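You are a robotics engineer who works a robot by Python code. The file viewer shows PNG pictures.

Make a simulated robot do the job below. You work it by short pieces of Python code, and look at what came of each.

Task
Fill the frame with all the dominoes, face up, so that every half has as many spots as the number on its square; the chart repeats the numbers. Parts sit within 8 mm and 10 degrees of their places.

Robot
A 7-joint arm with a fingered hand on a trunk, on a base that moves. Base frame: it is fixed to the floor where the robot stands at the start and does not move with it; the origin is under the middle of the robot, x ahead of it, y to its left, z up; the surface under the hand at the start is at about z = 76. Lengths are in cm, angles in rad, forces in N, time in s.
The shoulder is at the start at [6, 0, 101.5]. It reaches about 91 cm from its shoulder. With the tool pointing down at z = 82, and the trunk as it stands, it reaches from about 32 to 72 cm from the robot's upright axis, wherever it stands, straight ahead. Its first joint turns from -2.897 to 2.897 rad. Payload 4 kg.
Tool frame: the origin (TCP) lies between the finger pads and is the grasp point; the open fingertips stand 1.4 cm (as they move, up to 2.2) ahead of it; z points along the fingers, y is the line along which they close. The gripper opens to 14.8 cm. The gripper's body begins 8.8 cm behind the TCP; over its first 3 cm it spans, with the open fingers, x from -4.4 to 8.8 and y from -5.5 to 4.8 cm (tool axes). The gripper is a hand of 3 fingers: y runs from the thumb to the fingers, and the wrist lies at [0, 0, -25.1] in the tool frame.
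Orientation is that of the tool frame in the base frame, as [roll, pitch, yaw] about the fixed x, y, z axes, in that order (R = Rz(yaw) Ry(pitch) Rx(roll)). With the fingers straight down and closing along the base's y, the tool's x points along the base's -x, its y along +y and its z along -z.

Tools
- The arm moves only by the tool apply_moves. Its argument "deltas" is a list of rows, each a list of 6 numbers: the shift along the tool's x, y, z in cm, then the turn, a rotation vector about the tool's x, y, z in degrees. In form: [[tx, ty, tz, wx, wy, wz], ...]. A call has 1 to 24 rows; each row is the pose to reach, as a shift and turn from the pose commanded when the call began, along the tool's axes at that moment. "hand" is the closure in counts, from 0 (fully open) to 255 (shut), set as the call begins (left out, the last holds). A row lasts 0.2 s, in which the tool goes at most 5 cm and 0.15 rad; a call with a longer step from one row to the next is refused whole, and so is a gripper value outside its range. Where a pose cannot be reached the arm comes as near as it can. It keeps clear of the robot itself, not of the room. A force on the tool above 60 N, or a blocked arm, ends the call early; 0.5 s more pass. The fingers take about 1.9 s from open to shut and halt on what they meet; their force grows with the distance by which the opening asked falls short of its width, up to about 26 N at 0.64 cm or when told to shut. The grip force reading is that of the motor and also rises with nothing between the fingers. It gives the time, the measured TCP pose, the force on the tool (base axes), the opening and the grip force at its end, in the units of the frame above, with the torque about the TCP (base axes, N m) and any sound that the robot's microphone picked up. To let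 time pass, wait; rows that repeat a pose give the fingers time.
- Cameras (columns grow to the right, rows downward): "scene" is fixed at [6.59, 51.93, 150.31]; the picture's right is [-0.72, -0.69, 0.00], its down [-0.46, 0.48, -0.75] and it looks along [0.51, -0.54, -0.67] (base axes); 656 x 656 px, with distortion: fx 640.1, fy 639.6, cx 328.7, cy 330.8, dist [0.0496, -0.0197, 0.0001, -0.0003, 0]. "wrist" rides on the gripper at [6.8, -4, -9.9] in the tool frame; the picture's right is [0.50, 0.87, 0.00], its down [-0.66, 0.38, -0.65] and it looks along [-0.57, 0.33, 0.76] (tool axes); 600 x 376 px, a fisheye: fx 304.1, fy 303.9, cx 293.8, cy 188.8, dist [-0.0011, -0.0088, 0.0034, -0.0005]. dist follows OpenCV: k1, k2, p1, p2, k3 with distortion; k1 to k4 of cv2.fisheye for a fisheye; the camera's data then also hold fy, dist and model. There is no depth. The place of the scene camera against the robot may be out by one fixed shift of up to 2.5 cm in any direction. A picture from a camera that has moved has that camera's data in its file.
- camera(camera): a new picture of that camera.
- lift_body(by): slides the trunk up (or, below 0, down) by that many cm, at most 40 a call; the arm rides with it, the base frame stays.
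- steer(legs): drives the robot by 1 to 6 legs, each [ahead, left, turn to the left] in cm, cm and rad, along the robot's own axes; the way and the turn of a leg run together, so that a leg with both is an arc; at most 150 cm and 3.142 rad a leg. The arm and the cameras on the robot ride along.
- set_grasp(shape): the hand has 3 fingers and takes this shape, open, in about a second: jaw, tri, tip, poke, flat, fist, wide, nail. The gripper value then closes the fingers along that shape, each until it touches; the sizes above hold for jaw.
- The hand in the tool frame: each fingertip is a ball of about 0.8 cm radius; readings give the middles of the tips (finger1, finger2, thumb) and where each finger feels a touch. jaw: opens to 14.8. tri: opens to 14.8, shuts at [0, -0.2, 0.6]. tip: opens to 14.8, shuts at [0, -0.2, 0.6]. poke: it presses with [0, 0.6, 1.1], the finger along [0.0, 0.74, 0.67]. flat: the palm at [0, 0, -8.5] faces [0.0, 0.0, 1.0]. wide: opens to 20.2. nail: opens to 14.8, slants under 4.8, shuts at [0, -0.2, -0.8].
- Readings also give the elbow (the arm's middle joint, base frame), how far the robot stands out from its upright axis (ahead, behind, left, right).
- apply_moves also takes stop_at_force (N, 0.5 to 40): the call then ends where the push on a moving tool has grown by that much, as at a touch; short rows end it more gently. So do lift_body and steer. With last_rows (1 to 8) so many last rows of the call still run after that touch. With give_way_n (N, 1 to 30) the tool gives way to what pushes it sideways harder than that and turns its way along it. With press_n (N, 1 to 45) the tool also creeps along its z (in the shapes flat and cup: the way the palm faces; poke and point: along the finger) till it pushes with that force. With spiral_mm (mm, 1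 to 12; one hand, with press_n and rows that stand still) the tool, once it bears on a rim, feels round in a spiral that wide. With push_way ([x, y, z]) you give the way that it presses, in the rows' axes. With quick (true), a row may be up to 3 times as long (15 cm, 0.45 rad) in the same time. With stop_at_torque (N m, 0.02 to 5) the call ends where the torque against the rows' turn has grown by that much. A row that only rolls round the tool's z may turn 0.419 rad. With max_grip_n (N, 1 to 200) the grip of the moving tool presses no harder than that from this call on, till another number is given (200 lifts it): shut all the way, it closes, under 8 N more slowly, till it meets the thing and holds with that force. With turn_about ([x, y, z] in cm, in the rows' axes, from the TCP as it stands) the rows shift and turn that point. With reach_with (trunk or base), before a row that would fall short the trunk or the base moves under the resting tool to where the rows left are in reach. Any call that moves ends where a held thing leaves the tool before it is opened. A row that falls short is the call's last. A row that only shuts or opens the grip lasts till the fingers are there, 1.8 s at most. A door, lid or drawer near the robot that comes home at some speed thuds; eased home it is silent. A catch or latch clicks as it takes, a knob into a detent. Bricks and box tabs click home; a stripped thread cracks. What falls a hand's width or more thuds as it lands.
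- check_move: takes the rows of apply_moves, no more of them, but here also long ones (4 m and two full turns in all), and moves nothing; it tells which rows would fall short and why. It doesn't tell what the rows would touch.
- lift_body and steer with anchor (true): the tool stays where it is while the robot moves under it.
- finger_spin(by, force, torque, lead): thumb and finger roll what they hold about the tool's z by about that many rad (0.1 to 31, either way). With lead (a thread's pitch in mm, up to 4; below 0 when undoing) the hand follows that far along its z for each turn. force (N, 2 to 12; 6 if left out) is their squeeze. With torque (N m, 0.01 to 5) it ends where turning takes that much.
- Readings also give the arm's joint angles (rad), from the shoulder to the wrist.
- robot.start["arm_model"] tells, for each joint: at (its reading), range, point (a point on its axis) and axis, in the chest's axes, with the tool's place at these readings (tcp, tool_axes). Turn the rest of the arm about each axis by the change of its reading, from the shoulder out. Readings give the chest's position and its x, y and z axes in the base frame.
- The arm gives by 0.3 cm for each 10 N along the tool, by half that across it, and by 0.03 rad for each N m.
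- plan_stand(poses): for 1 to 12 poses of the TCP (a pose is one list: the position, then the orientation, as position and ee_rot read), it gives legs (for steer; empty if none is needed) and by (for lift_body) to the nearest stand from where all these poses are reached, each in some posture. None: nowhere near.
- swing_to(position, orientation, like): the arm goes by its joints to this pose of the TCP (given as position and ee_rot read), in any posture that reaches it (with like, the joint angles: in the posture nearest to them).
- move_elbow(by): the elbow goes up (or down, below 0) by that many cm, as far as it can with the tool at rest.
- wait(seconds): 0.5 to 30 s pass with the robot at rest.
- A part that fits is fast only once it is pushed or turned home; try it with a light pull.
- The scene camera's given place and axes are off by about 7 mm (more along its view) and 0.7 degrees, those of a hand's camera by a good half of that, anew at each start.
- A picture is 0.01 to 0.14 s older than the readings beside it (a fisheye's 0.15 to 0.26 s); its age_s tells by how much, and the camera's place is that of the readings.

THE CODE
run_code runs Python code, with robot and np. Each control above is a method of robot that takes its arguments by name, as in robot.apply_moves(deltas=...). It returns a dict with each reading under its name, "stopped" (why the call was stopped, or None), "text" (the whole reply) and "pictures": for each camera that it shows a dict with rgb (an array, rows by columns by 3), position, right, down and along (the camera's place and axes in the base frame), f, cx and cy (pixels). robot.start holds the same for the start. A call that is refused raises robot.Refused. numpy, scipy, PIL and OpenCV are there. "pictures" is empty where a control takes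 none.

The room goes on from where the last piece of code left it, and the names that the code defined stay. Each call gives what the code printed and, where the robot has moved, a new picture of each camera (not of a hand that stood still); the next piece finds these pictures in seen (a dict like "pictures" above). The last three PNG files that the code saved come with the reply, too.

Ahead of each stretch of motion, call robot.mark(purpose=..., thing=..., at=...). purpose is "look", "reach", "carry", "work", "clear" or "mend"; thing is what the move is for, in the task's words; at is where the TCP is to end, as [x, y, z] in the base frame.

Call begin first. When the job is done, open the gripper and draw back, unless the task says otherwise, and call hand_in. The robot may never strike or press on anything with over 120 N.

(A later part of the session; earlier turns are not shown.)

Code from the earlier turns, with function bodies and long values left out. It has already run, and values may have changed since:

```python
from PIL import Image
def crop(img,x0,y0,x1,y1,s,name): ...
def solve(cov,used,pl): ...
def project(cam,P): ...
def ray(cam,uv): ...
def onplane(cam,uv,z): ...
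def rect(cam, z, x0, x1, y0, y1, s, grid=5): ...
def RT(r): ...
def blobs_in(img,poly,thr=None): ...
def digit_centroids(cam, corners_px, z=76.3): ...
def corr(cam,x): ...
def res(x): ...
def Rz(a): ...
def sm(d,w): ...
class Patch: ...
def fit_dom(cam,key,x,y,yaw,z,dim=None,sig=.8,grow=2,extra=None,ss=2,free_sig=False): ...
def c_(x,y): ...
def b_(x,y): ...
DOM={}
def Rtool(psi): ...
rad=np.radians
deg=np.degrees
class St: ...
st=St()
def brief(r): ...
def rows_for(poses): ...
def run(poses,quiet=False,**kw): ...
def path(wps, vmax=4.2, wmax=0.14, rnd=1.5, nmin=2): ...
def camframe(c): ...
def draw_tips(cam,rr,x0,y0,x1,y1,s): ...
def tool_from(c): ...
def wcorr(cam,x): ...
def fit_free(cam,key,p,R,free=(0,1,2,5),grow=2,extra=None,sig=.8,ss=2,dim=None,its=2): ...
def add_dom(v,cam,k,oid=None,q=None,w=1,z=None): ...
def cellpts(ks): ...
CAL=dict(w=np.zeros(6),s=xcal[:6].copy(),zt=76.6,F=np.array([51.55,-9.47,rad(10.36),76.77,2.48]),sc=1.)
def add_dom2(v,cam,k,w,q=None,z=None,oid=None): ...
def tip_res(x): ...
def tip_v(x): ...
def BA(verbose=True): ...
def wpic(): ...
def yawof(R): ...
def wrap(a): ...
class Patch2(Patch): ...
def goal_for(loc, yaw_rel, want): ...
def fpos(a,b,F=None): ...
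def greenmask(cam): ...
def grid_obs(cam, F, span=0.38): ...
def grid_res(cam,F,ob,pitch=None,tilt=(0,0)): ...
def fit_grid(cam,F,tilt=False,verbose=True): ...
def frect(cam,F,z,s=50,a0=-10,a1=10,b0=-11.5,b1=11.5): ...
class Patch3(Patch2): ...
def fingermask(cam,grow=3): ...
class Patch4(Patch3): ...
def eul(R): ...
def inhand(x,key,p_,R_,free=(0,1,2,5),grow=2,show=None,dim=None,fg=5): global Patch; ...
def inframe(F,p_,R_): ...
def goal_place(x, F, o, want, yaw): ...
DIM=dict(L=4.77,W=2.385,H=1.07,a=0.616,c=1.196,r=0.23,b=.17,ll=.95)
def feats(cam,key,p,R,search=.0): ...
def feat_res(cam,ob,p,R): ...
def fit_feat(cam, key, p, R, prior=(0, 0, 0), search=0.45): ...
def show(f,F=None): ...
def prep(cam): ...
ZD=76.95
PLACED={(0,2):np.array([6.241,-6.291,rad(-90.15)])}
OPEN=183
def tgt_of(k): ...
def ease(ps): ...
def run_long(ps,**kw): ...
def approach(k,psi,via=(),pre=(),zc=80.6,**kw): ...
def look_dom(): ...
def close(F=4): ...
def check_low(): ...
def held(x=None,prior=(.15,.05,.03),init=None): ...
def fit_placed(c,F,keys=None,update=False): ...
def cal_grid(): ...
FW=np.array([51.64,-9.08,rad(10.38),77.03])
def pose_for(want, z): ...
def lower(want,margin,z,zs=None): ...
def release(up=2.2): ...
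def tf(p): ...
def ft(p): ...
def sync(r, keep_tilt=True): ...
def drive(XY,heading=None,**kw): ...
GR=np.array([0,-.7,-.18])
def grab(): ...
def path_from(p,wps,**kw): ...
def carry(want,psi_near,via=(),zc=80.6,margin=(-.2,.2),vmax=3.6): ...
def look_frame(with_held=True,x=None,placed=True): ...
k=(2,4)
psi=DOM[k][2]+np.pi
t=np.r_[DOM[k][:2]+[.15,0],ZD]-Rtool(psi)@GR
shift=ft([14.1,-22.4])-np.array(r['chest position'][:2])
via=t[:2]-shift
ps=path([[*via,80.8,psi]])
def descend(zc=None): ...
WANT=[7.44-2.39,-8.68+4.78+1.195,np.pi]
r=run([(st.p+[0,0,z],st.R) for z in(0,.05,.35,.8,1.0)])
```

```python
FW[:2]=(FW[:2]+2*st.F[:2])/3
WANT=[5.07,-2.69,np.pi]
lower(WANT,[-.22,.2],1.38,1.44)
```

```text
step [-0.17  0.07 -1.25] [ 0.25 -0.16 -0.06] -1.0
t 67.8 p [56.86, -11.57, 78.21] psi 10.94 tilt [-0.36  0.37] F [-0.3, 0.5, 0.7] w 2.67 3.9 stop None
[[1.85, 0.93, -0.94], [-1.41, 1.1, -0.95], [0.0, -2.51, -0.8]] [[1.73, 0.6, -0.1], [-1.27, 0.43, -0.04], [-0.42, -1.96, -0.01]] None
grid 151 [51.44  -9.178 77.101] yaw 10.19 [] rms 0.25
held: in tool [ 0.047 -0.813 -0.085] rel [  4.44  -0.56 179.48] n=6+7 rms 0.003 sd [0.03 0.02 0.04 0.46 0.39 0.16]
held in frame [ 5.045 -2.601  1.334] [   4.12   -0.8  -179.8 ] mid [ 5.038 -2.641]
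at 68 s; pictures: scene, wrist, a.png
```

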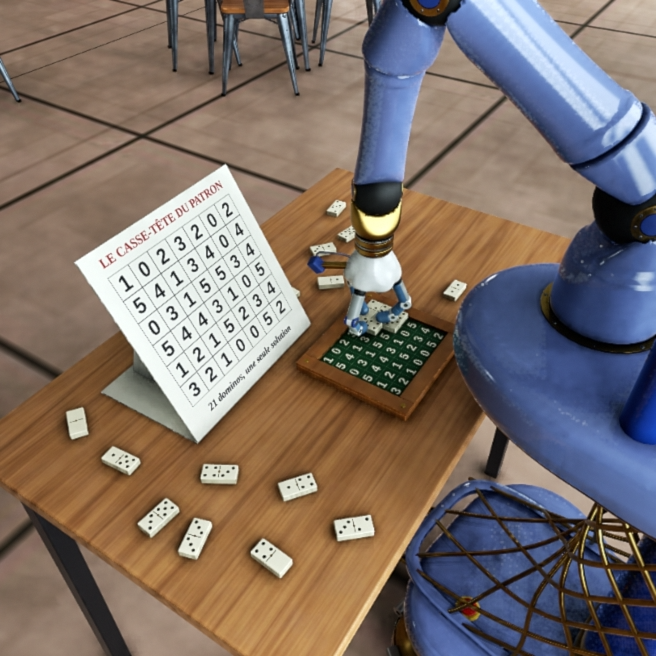

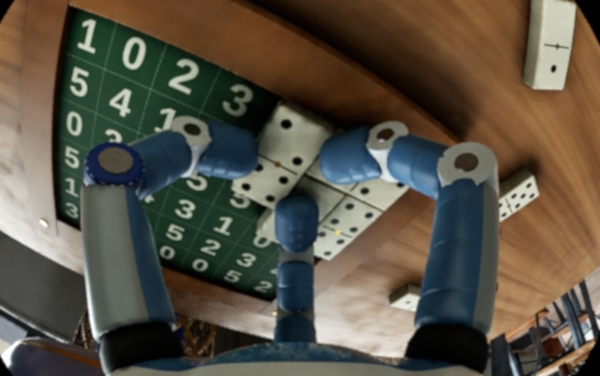

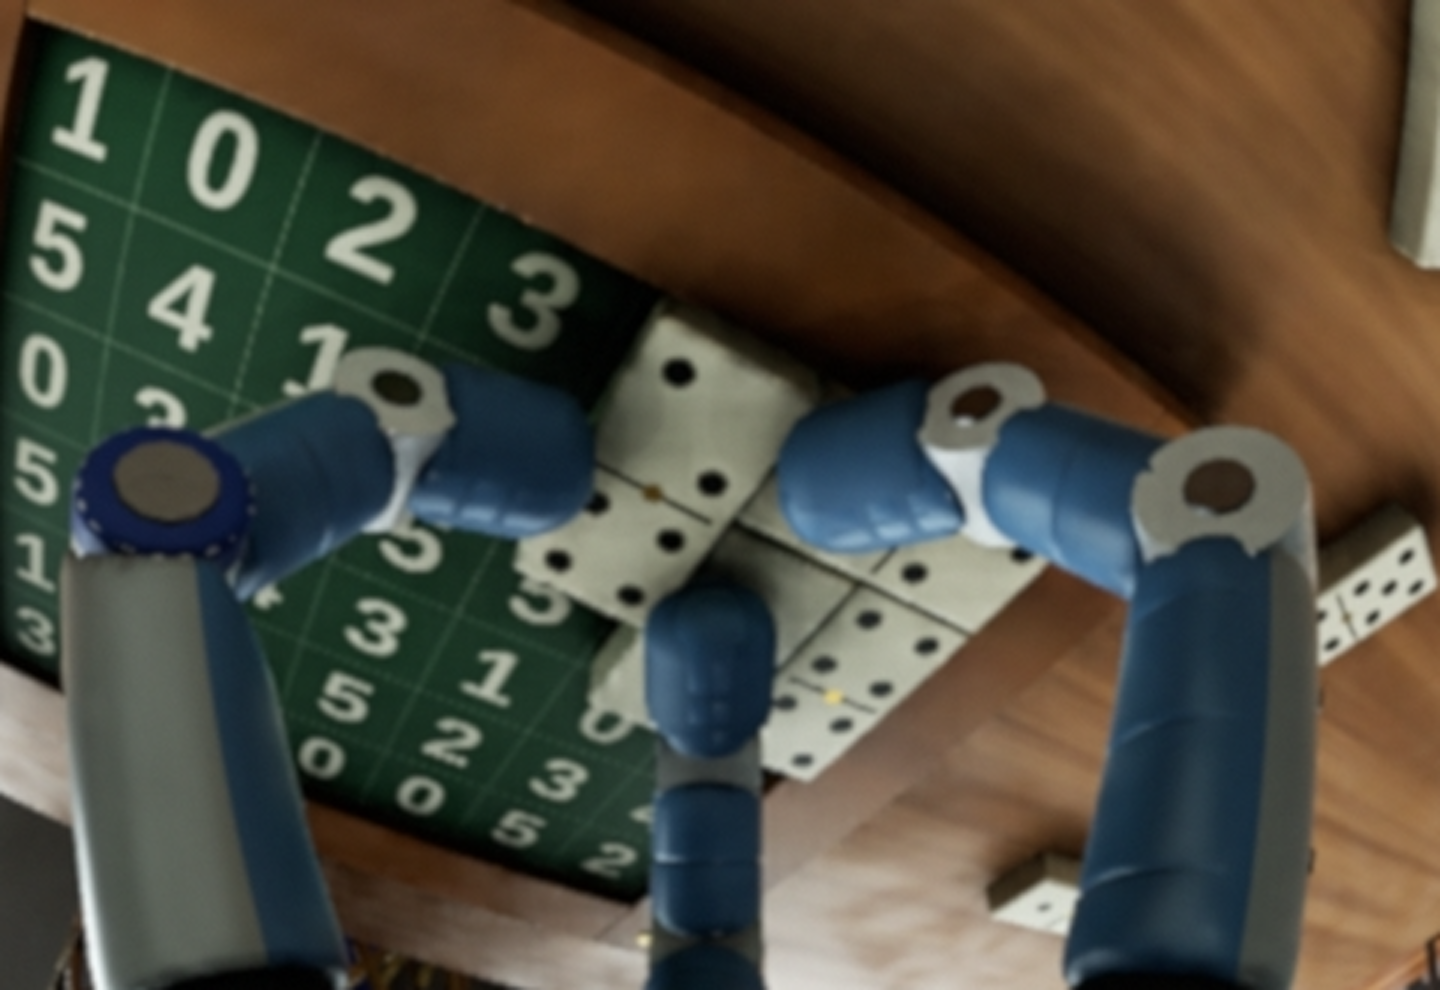

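```python
def release(up=2.0):
    robot.mark(purpose='clear',thing='domino %d-%d'%st.k,at=[float(st.p[0]),float(st.p[1]),float(st.p[2]+up)])
    mid=st.pf-st.Rf[:,2]*.55;PLACED[st.k]=np.array([mid[0],mid[1],yawof(st.Rf)])
    a=st.p.copy();r=run([(a+[0,0,z],st.R) for z in(0,.6,up*.8,up)],hand=OPEN,quiet=True);look_frame(False)
    FW[:2]=(FW[:2]+st.F[:2])/2
    q=PLACED[st.k];f=fit_feat(st.c,st.k,np.r_[fpos(q[0],q[1],st.F),st.F[3]+1.07],Rz(st.F[2]+q[2]),(.3,.1,.1),search=.3);print('check',show(f,st.F))
    for k,(q,g) in st.seenp.items():
        if k==st.k or (g['n']>=3 and g['nl']>=6 and g['rms']<.007): PLACED[k]=q
    Image.fromarray(frect(st.c,st.F,1.07,s=40)).save('b.png')
    pf,Rf=inframe(st.F,f['p'],f['R'])
    return st.k in st.seenp and np.abs(eul(Rf)[:2]).max()<4.5 and pf[2]<1.3
if release():
    f=approach((3,3),DOM[(3,3)][2]+np.pi,hand=OPEN)
    if np.abs(st.loc[:2]-GR[:2]).max()<.8: grab()
```

```text
grid 160 [51.402 -9.138 77.047] yaw 10.38 [] rms 0.22
   (4, 4) [ 2.63 -7.52] yaw 180.0 moved [-0.03 -0.04] -0.0 n=7+8 rms 0.004
   (0, 3) [ 2.54 -5.1 ] yaw -179.7 moved [-0.02 -0.02] 0.3 n=2+8 rms 0.002
   (2, 4) [ 4.98 -2.63] yaw -179.8 moved [-0.06  0.02] 0.0 n=6+8 rms 0.004
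check [ 5.04  -2.596  1.182] [  -0.27    0.42 -179.78] n=6+8 rms 0.002 sd [0.04 0.03 0.08 0.6  0.61 0.17]
t 73.4 p [47.65, 33.57, 78.26] psi 117.91 tilt [-0.19  0.16] F [-0.3, -0.7, 0.3] w 4.15 0.0 stop None
feat [47.03  33.246 76.897] [  0.     0.   -62.35] n=7+8 rms 0.002 sd [0.02 0.01 0.03 0.   0.   0.13]
edge [47.005 33.265 76.944] [  0.     0.   -62.25] 9.5
in tool [ 0.041 -0.699  1.446] rel yaw 179.7 cam tool-cmd [ 0.11 -0.    0.09] z cmd of top 76.82
step [-0.02  0.03 -1.66] -0.3
low: in tool [ 0.063 -0.612 -0.063] edge [ 0.086 -0.625 -0.099] rel -179.7 cmd z 76.61
t 75.5 p [47.45, 33.52, 76.76] psi 117.57 tilt [-0.19  0.16] F [-0.9, 0.5, 0.5] w 2.89 3.5 stop None
[[1.89, 1.19, -0.83], [-1.57, 1.03, -0.74], [0.04, -2.53, -0.85]] [[1.73, 0.46, -0.12], [-1.44, 0.42, -0.17], [0.01, -1.83, -0.42]]
closed [ 0.083 -0.705 -0.153] [  0.09  -0.27 177.74]
at 76 s; pictures: scene, wrist, b.png, a.png
```

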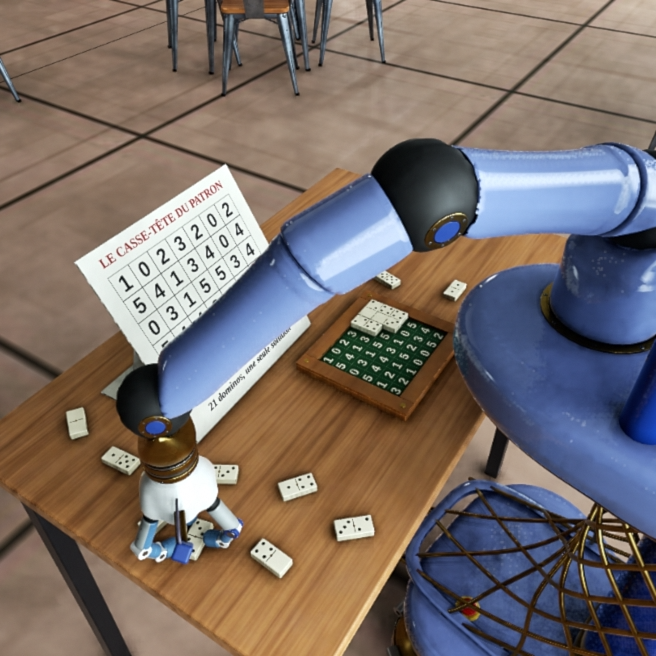

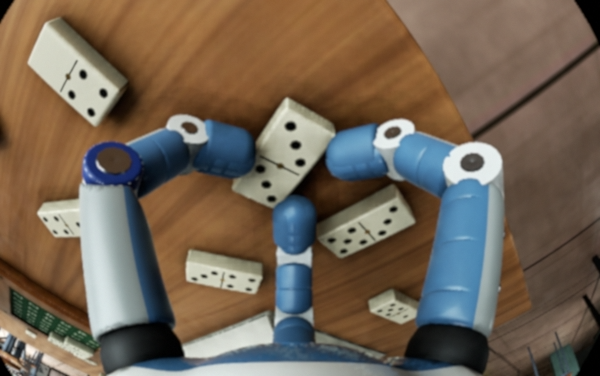

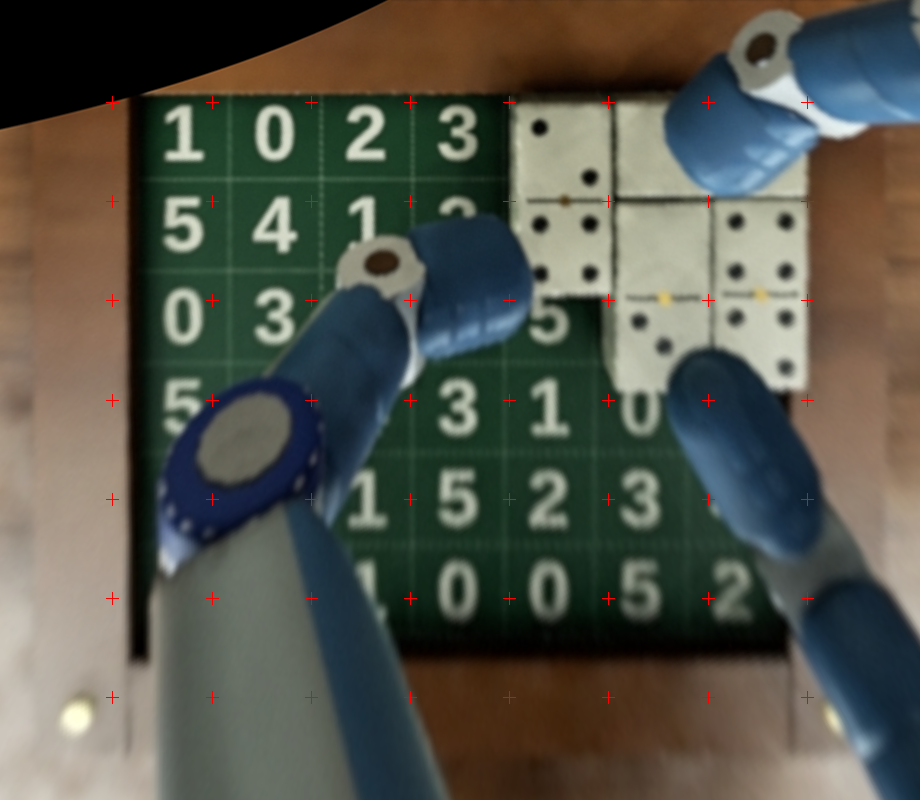

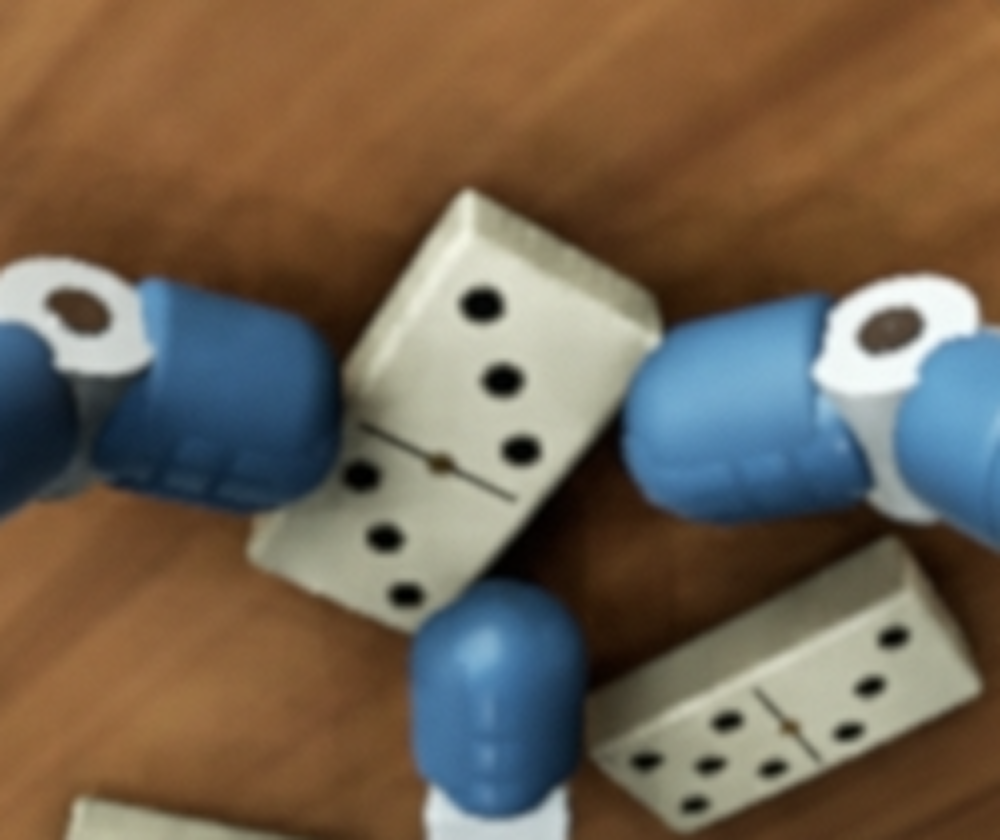

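```python
DIM['H']=1.1
PLACED[(2,4)]=np.array([5.0,-2.62,np.pi]);PLACED[(4,4)]=np.array([2.645,-7.49,np.pi]);PLACED[(0,3)]=np.array([2.56,-5.085,np.pi]);PLACED[(0,2)]=np.array([6.235,-6.29,-np.pi/2])
WANT=[5.07,-.31,np.pi];MG=[-.22,.28]
carry(WANT,rad(190),margin=MG)
```

```text
18 rows, psi 192.6
t 79.6 p [56.13, -7.51, 79.35] psi -167.42 tilt [-0.11  0.24] F [0.2, 1.0, -0.8] w 2.7 3.7 stop None
[[1.74, 1.2, -0.87], [-1.57, 1.03, -0.74], [0.04, -2.53, -0.85]] [[1.48, 0.36, -0.07], [-1.44, 0.4, -0.09], [-0.31, -1.93, -0.11]]
grid 160 [51.537 -9.124 77.047] yaw 10.31 [] rms 0.13
held: in tool [ 0.147 -0.75  -0.12 ] rel [  1.63  -0.52 178.7 ] n=6+7 rms 0.003 sd [0.03 0.02 0.05 0.66 0.42 0.17]
held in frame [ 4.663 -0.05   2.546] [ 1.85 -0.44  0.96] mid [ 4.667 -0.032]
   (0, 2) [ 6.26 -6.27] yaw -90.0 moved [0.02 0.02] -0.0 n=3+8 rms 0.001
   (4, 4) [ 2.66 -7.47] yaw -179.9 moved [0.02 0.02] 0.1 n=7+8 rms 0.001
   (0, 3) [ 2.57 -5.07] yaw -180.0 moved [0.01 0.01] 0.0 n=3+8 rms 0.001
   (2, 4) [ 5.  -2.6] yaw -179.7 moved [0.   0.02] 0.3 n=3+0 rms 0.001
at 80 s; pictures: scene, wrist, a.png
```

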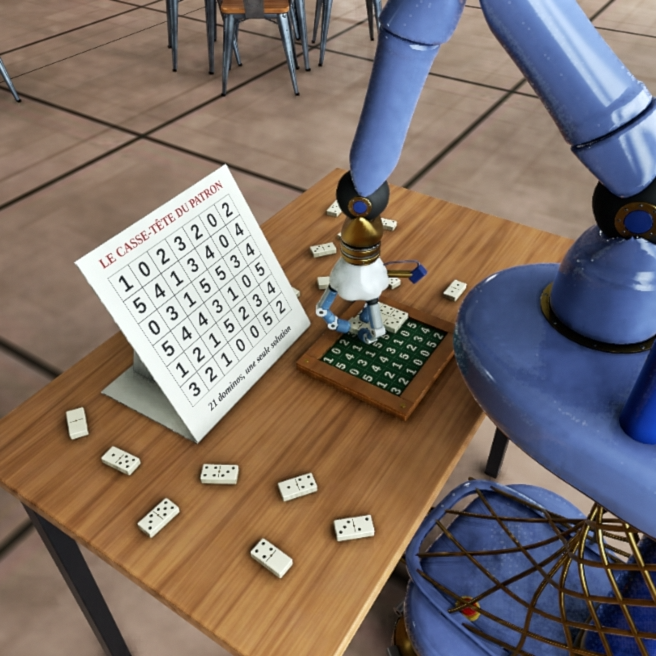

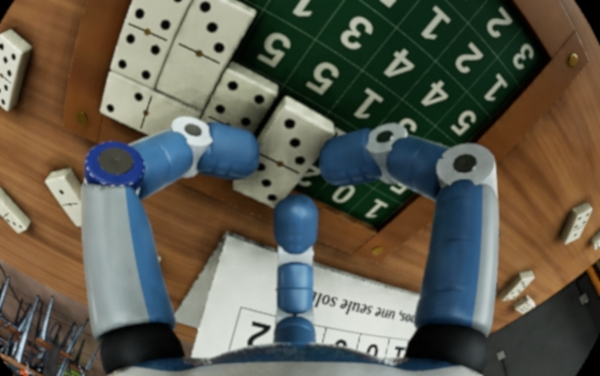

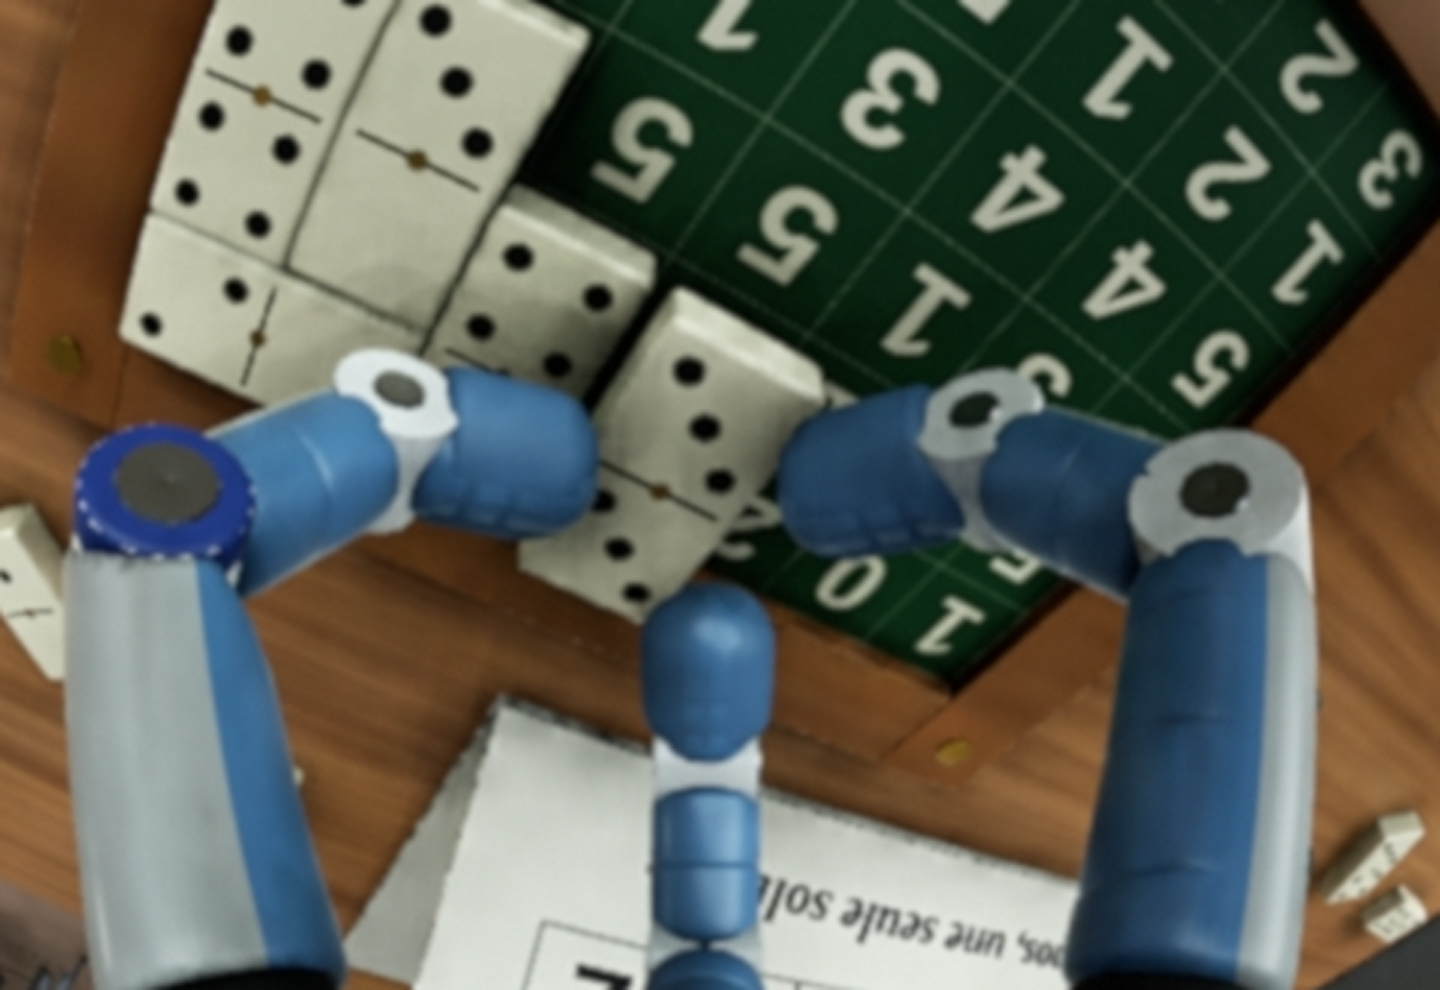

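```python
DIM.update(L=4.8,W=2.4)
def slide_ok(r_=None):
    F=np.array(st.last['contact_force']);mid=(st.pf-st.Rf[:,2]*.55)[:2]
    return st.pf[2]<1.62 and np.abs(mid-WANT[:2]).max()<.16 and np.linalg.norm(F)<6
WANT=[5.06,-.30,np.pi];MG=[-.22,.28]
lower(WANT,MG,1.42,1.47)
if slide_ok() and release():
    f=approach((5,5),DOM[(5,5)][2]+np.pi,hand=OPEN)
    if np.abs(st.loc[:2]-GR[:2]).max()<.8: grab()
```

```text
step [ 0.18  0.04 -1.08] [ 0.27 -0.24 -0.05] -1.0
t 81.0 p [56.46, -7.56, 78.35] psi -168.16 tilt [-0.09  0.13] F [-0.8, 0.1, 0.6] w 2.72 4.3 stop None
[[1.74, 1.2, -0.87], [-1.64, 1.08, -0.93], [0.04, -2.53, -0.85]] [[1.51, 0.36, -0.07], [-1.42, 0.37, -0.15], [-0.31, -1.96, -0.08]] None
grid 161 [51.583 -9.129 77.073] yaw 10.33 [] rms 0.13
held: in tool [ 0.157 -0.769 -0.118] rel [  2.16  -1.45 179.05] n=6+7 rms 0.003 sd [0.03 0.02 0.05 0.68 0.46 0.16]
held in frame [ 4.957 -0.283  1.576] [ 2.27 -1.4   0.49] mid [ 4.97  -0.261]
grid 164 [51.624 -8.966 77.249] yaw 10.37 [] rms 0.14
   (0, 2) [ 6.25 -6.26] yaw -90.1 moved [0.01 0.03] -0.1 n=3+8 rms 0.001
   (4, 4) [ 2.66 -7.46] yaw -179.9 moved [0.01 0.03] 0.1 n=7+8 rms 0.001
   (0, 3) [ 2.57 -5.07] yaw 180.0 moved [0.01 0.01] -0.0 n=3+8 rms 0.001
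   (2, 4) [ 5.02 -2.67] yaw -179.9 moved [ 0.02 -0.05] 0.1 n=5+8 rms 0.002
   (3, 3) [ 4.92 -0.27] yaw 0.1 moved [-0.05 -0.01] -0.4 n=7+8 rms 0.002
check [ 4.931 -0.269  1.087] [0.26 0.06 0.13] n=7+8 rms 0.002 sd [0.03 0.03 0.07 0.59 0.61 0.18]
t 84.9 p [63.44, -23.55, 78.24] psi 176.30 tilt [-0.17  0.04] F [0.1, -0.4, -0.1] w 4.14 0.0 stop None
feat [ 63.522 -24.273  76.883] [-0.    0.   -3.58] n=11+8 rms 0.003 sd [0.01 0.01 0.02 0.   0.   0.11]
edge [ 63.52  -24.272  76.886] [-0.    0.   -3.47] 7.2
in tool [-0.203 -0.627  1.295] rel yaw 180.0 cam tool-cmd [-0.11 -0.06 -0.09] z cmd of top 76.97
step [ 0.21  0.06 -1.51] -0.0
low: in tool [-0.011 -0.741 -0.137] edge [-0.001 -0.744 -0.152] rel 180.0 cmd z 76.76
t 87.1 p [63.73, -23.65, 76.79] psi 176.41 tilt [-0.12 -0.03] F [0.1, 0.5, 1.6] w 3.05 4.4 stop None
[[1.69, 1.16, -0.87], [-1.87, 1.19, -0.87], [0.0, -2.56, -0.82]] [[1.54, 0.37, -0.11], [-1.74, 0.51, -0.05], [0.17, -1.88, -0.27]]
closed [-0.013 -0.698 -0.133] [  -0.02   -0.21 -178.07]
at 87 s; pictures: scene, wrist, b.png, a.png
```

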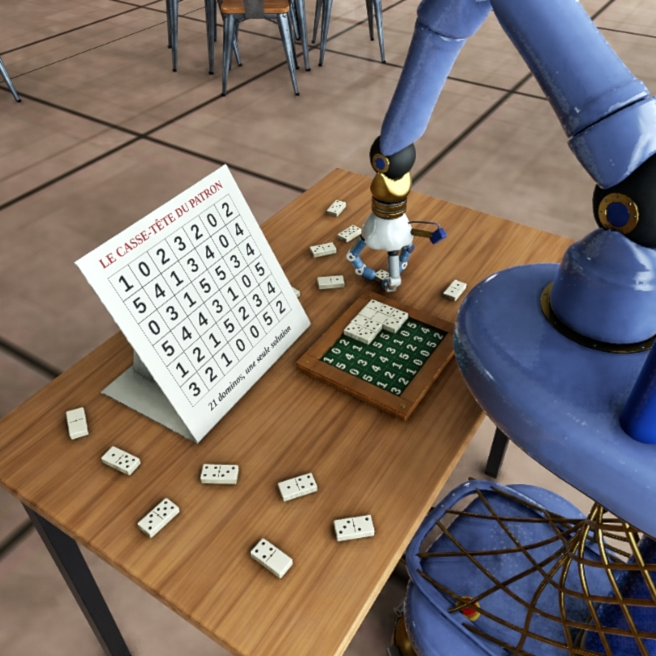

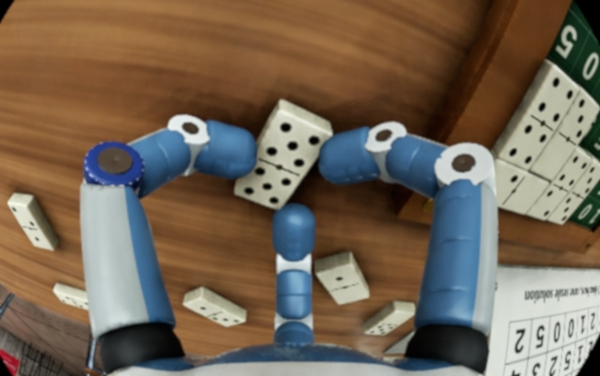

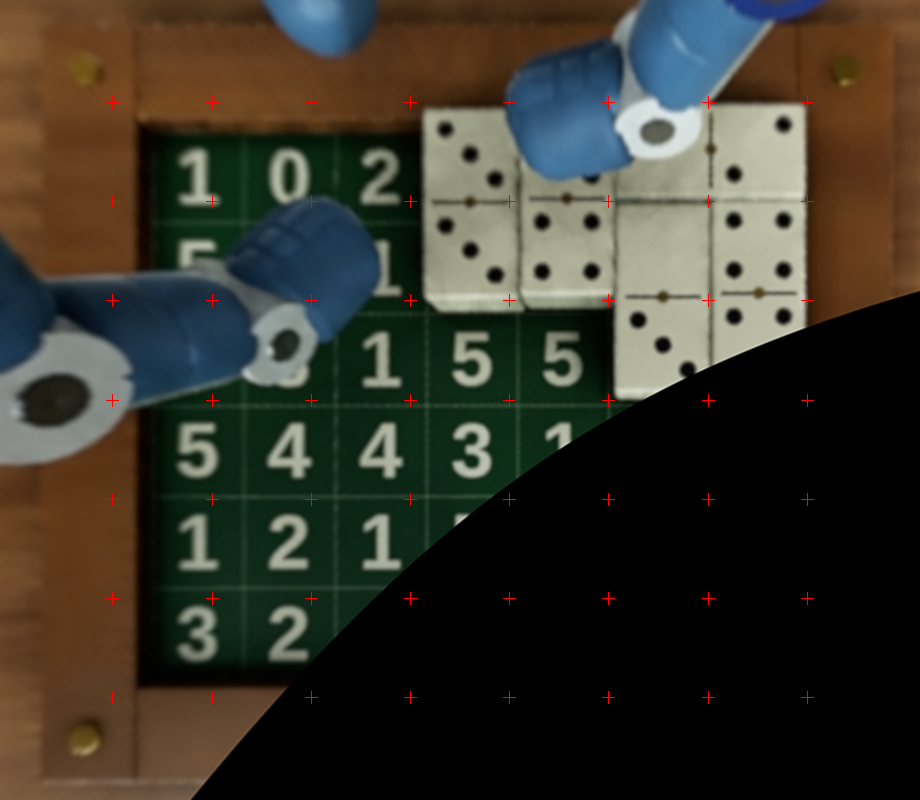

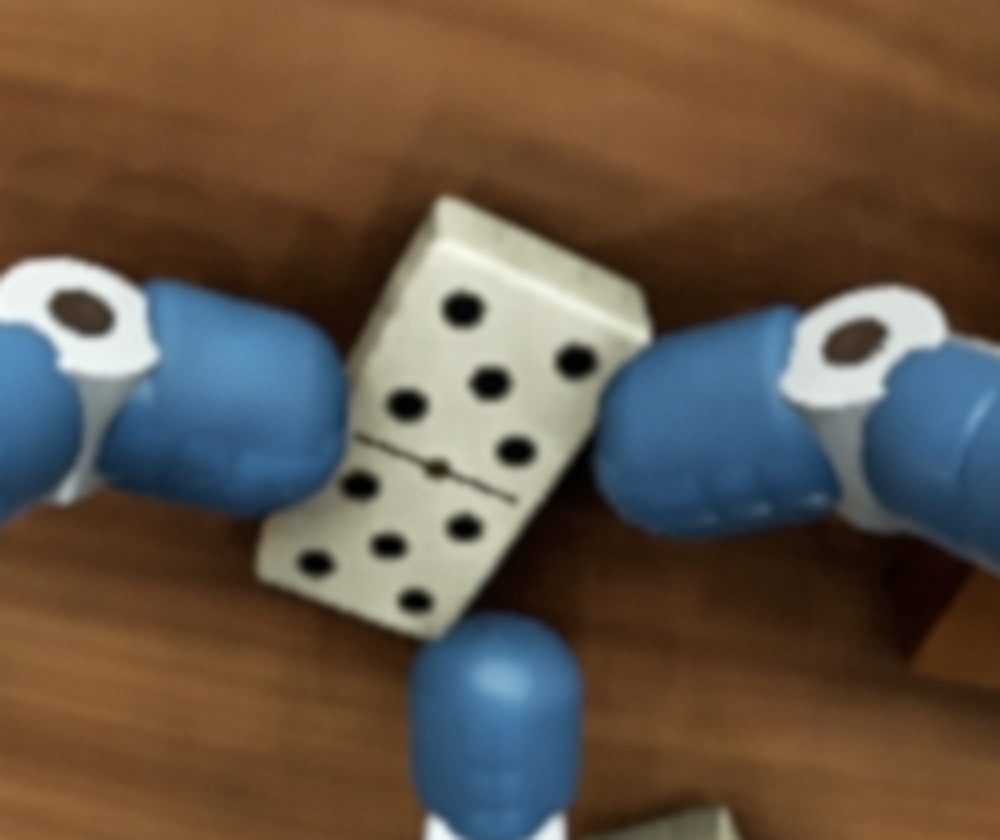

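```python
def hover_ok():
    t=st.last.get('touch') or [None]
    return sum(x is not None for x in t)>=2 and st.hf['n']>=2 and st.hf['rms']<.012 and np.abs(eul(st.Rf)[:2]).max()<9 and np.abs(st.pf[:2]-WANT[:2]-np.array(MG)).max()<.6
def put(psi_near,z=1.40,**kw):
    carry(WANT,psi_near,margin=MG,**kw)
    if not hover_ok(): print('HOVER?');return False
    lower(WANT,MG,z,z+.05)
    if not slide_ok(): print('SLIDE?');return False
    ok=release()
    if not ok: print('LIES?')
    return ok
def fetch(k,psi,**kw):
    f=approach(k,psi,hand=OPEN,**kw)
    if np.abs(st.loc[:2]-GR[:2]).max()<.9: return grab()
WANT=[1.46,-1.50,np.pi/2];MG=[-.33,.24]
if put(rad(100)):
    # 4-5: yaw -88.9 -> 10.4 ; hand 91 -> 190
    fetch((4,5),DOM[(4,5)][2]+np.pi)
```

```text
15 rows, psi 98.5
t 90.5 p [53.58, -9.9, 79.39] psi 98.55 tilt [-0.26 -0.04] F [0.0, -0.1, 0.0] w 2.83 3.7 stop None
[[1.56, 1.06, -0.89], [-1.85, 1.11, -0.84], [0.0, -2.56, -0.82]] [[1.4, 0.42, -0.06], [-1.62, 0.57, -0.08], [0.28, -1.99, -0.09]]
grid 179 [51.596 -9.192 77.094] yaw 10.39 [] rms 0.19
held: in tool [ 0.035 -0.72  -0.123] rel [   2.17    1.78 -179.38] n=10+7 rms 0.003 sd [0.02 0.02 0.04 0.38 0.31 0.13]
held in frame [ 1.143 -1.068  2.635] [  1.98   1.89 -91.25] mid [ 1.163 -1.05 ]
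   (4, 4) [ 2.62 -7.44] yaw 179.9 moved [-0.03  0.02] -0.1 n=6+8 rms 0.004
   (0, 3) [ 2.54 -5.04] yaw -179.8 moved [-0.03  0.03] 0.2 n=2+3 rms 0.003
   (2, 4) [ 4.99 -2.66] yaw 179.5 moved [-0.02  0.01] -0.5 n=6+6 rms 0.016
step [ 0.   -0.2  -1.18] [ 0.37 -0.18 -0.05] 1.2
t 92.0 p [53.89, -10.24, 78.2] psi 99.58 tilt [-0.33  0.  ] F [-0.1, 0.8, -0.2] w 2.83 3.8 stop None
[[1.56, 1.06, -0.89], [-1.85, 1.11, -0.84], [0.0, -2.56, -0.82]] [[1.44, 0.42, -0.13], [-1.54, 0.54, -0.13], [0.37, -2.03, -0.1]] None
grid 160 [51.673 -9.047 77.083] yaw 10.34 [] rms 0.21
held: in tool [ 0.043 -0.731 -0.124] rel [   2.42    1.79 -179.08] n=10+7 rms 0.004 sd [0.02 0.02 0.04 0.39 0.32 0.13]
held in frame [ 1.321 -1.462  1.343] [  2.27   1.87 -89.85] mid [ 1.343 -1.444]
grid 159 [51.572 -9.231 77.166] yaw 10.49 [] rms 0.12
   (4, 4) [ 2.62 -7.45] yaw -179.9 moved [-0.03  0.01] 0.1 n=7+8 rms 0.003
   (0, 3) [ 2.54 -5.06] yaw 179.9 moved [-0.02  0.01] -0.1 n=4+8 rms 0.002
   (2, 4) [ 5.   -2.67] yaw -179.9 moved [-0.02  0.01] 0.0 n=7+8 rms 0.003
   (5, 5) [ 1.34 -1.46] yaw -90.1 moved [-0.   -0.01] -0.3 n=10+8 rms 0.003
check [ 1.345 -1.466  1.087] [  0.08  -0.01 -90.12] n=10+8 rms 0.003 sd [0.02 0.02 0.05 0.53 0.47 0.15]
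t 96.4 p [79.19, -30.85, 78.2] psi 91.16 tilt [-0.38  0.28] F [-0.2, -0.5, 0.1] w 4.05 0.1 stop None
feat [ 79.013 -30.834  76.757] [  0.     0.   -89.04] n=10+8 rms 0.004 sd [0.01 0.01 0.02 0.   0.   0.11]
edge [ 79.    -30.811  76.797] [  0.    0.  -89.1] 8.8
in tool [-0.017 -0.381  1.482] rel yaw 179.8 cam tool-cmd [-0.04  0.02 -0.02] z cmd of top 76.79
step [ 0.32 -0.01 -1.69] -0.2
low: in tool [ 0.039 -0.782 -0.226] edge [ 0.051 -0.789 -0.247] rel 179.9 cmd z 76.58
t 98.8 p [79.67, -30.85, 76.66] psi 91.04 tilt [-0.32  0.17] F [0.6, -0.5, 3.0] w 2.89 0.1 stop None
[[1.18, 0.65, -0.67], [-1.08, 0.64, -0.75], [-0.04, -2.83, -0.72]] [[1.03, 0.07, -0.23], [-1.09, 0.04, -0.23], [0.01, -2.35, -0.47]]
closed [ 0.04  -0.969 -0.281] [  0.23  -0.13 179.68]
at 99 s; pictures: scene, wrist, b.png, a.png
```

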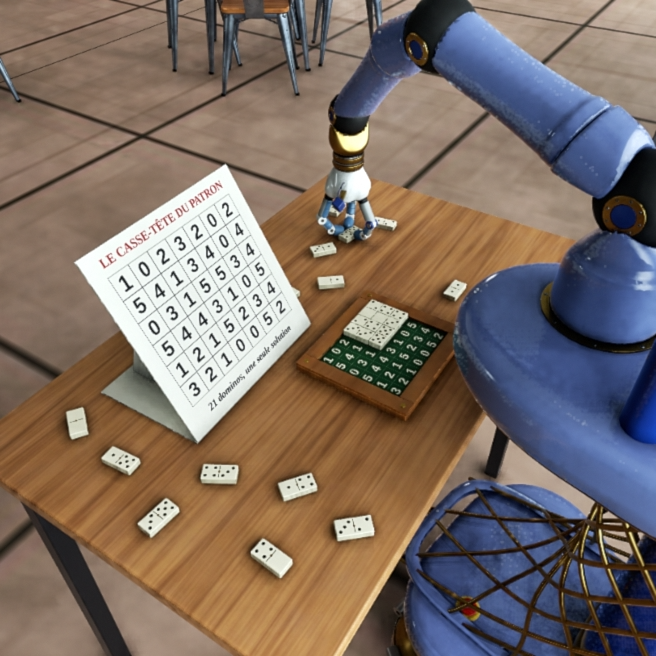

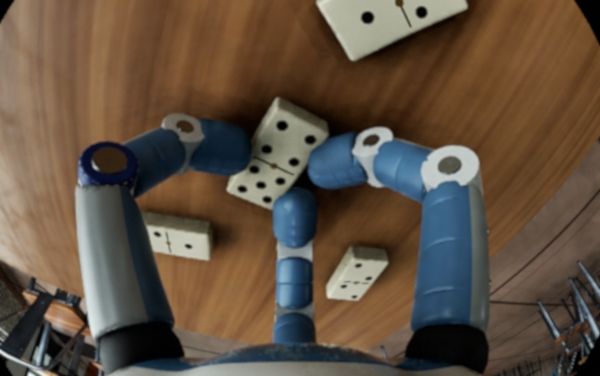

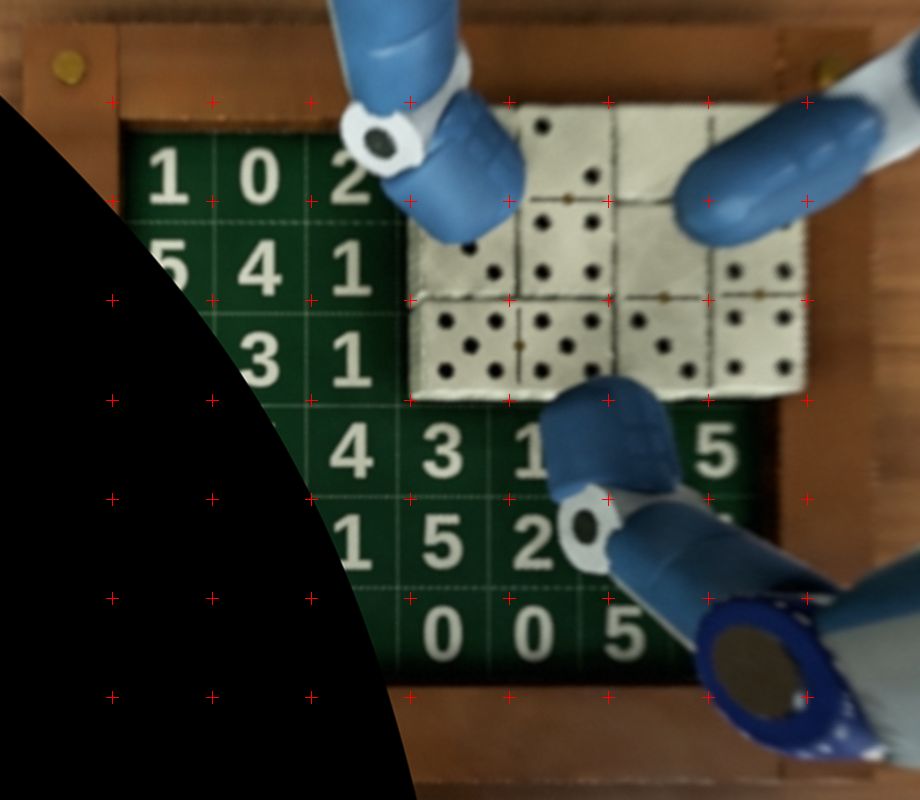

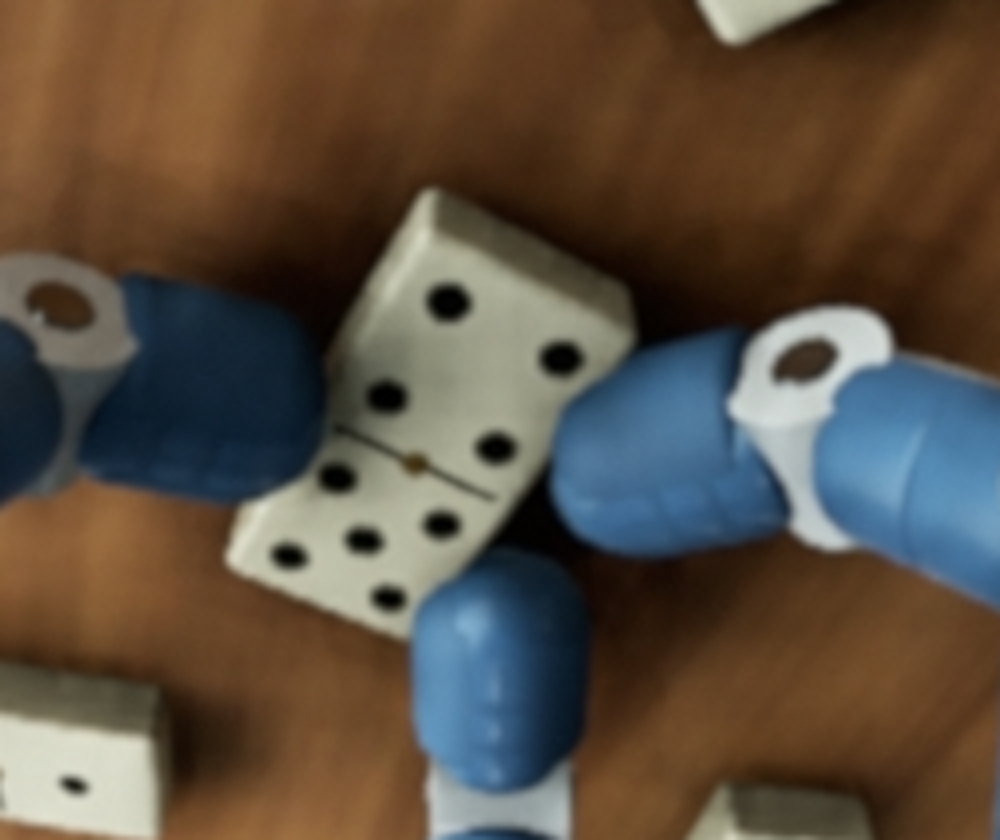

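```python
r=robot.wait(seconds=.5);print(r['text'])
f=held(init=(st.hl,st.hR));crop(st.x['rgb'],170,50,420,260,4,'a.png')
```

```text
time_s: 99.3
position: [79.64, -30.85, 76.64]
ee_rot: [-3.133, -0.003, 1.591]
contact_force: [0.1, -0.6, 1.8]
mean force: [0.24, 0.29, 1.88]
torque: [-0.02, 0.04, 0.03]
grip_width: 2.76
grasp_force: 4.5
shape: nail
fingertips: [[0.53, 0.43, -0.68], [-1.17, 0.62, -0.81], [0.01, -3.31, -0.71]]
touch: [[0.52, -0.28, -0.37], -, [-0.03, -2.64, -0.55]]
joint angles: [0.051, 1.147, -0.267, 1.25, 0.346, 0.796, -0.428]
elbow: [56.06, -22.02, 122.09]
trunk travel left (down, up): [-54.9, 4.1]
robot x, y, heading: [18.04, -19.6, -0.008]
stands out: [67.3, 34.7, 32.5, 30.3]
chest position: [18.08, -19.65, 111.39]
chest axes: [[1.0, 0.004, 0.0], [-0.004, 1.0, -0.0001], [0.0, 0.0001, 1.0]]
held: in tool [-0.079 -1.365 -0.33 ] rel [  0.71   0.16 176.54] n=10+8 rms 0.003 sd [0.01 0.03 0.04 0.38 0.35 0.14]
at 99 s; pictures: scene, wrist, a.png
```

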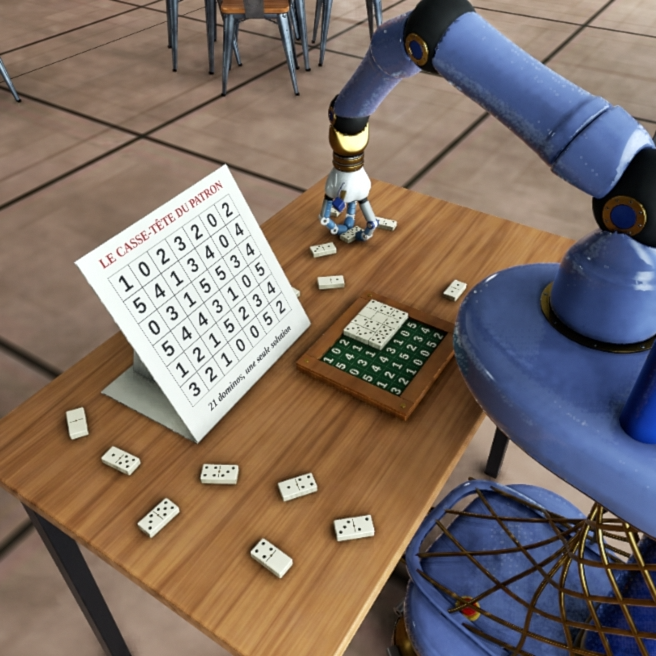

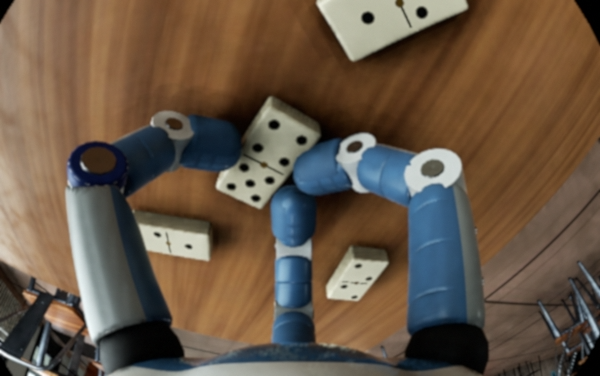

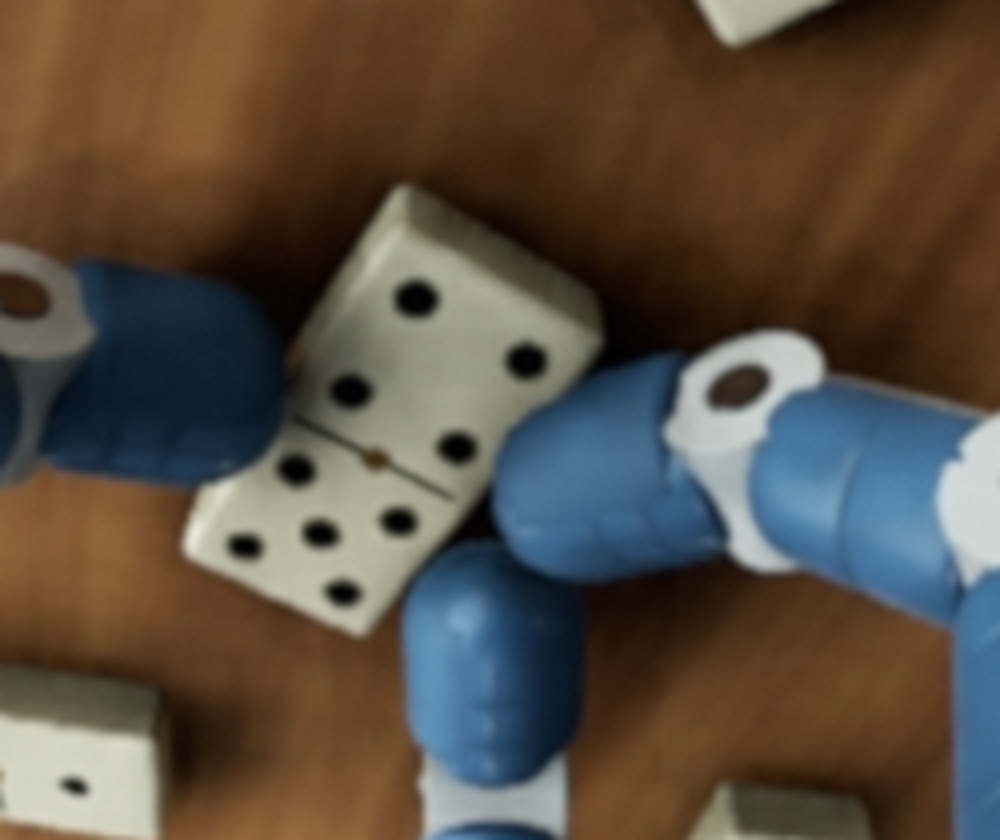

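```python
robot.mark(purpose='mend',thing='domino 4-5',at=[79.0,-30.85,76.75])
a=st.p.copy();t=a+st.R@np.array([-.05,-.6,-.17])
r=run([(a+(t-a)*s,st.R) for s in(.05,.4,.85,1,1)],hand=178);print(r['fingertips'],r.get('touch'))
loc=check_low()
```

```text
t 100.9 p [79.12, -30.98, 76.59] psi 91.10 tilt [-0.33  0.28] F [-0.9, -0.4, -0.6] w 4.67 0.1 stop None
[[2.57, 1.47, -0.8], [-2.55, 1.56, -0.78], [-0.01, -3.0, -0.81]] None
low: in tool [ 0.105 -0.463 -0.221] edge [ 0.12  -0.473 -0.244] rel -177.7 cmd z 76.75
at 101 s; pictures: scene, wrist
```

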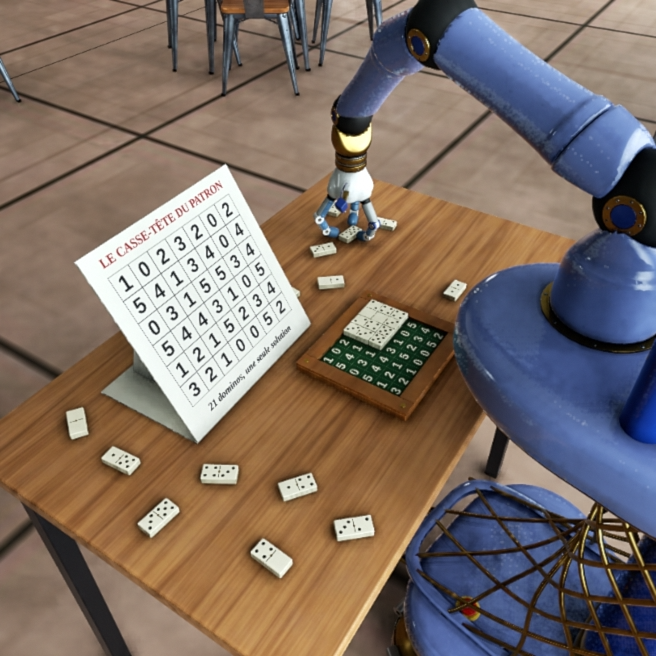

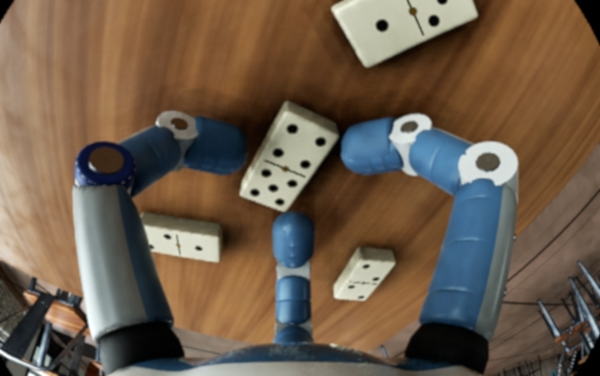

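```python
GR=np.array([0,-.66,-.14])
def trim():
    tg,psi=goal_for(st.loc,wrap(2*st.rel)/2,GR+[0,0,.03]);run([(tg,Rtool(psi))]*2,quiet=True);return check_low()
def finish_grab():
    r=close()
    x=wpic();c=wcorr(x,CAL['w']);Rm,p=tool_from(x)
    f=fit_feat(c,st.k,p+Rm@st.loc,st.f['R'],(.06,0,0));st.hl=Rm.T@(f['p']-p);st.hR=Rm.T@f['R'];print('closed',st.hl.round(3),eul(Rtool(0)@st.hR));crop(x['rgb'],170,50,420,260,4,'a.png');return True
def grab():
    descend();loc=check_low()
    if not(-.19<loc[2]<-.04 and abs(loc[1]-GR[1])<.18 and abs(loc[0])<.3): loc=trim()
    if not(-.21<loc[2]<-.04 and abs(loc[1]-GR[1])<.22 and abs(loc[0])<.3): print('NOT CLOSED');return False
    return finish_grab()
loc=trim()
if -.21<loc[2]<-.04: finish_grab()
```

```text
low: in tool [-0.003 -0.614 -0.038] edge [ 0.011 -0.623 -0.061] rel -179.6 cmd z 76.86
at 102 s; pictures: scene, wrist
```

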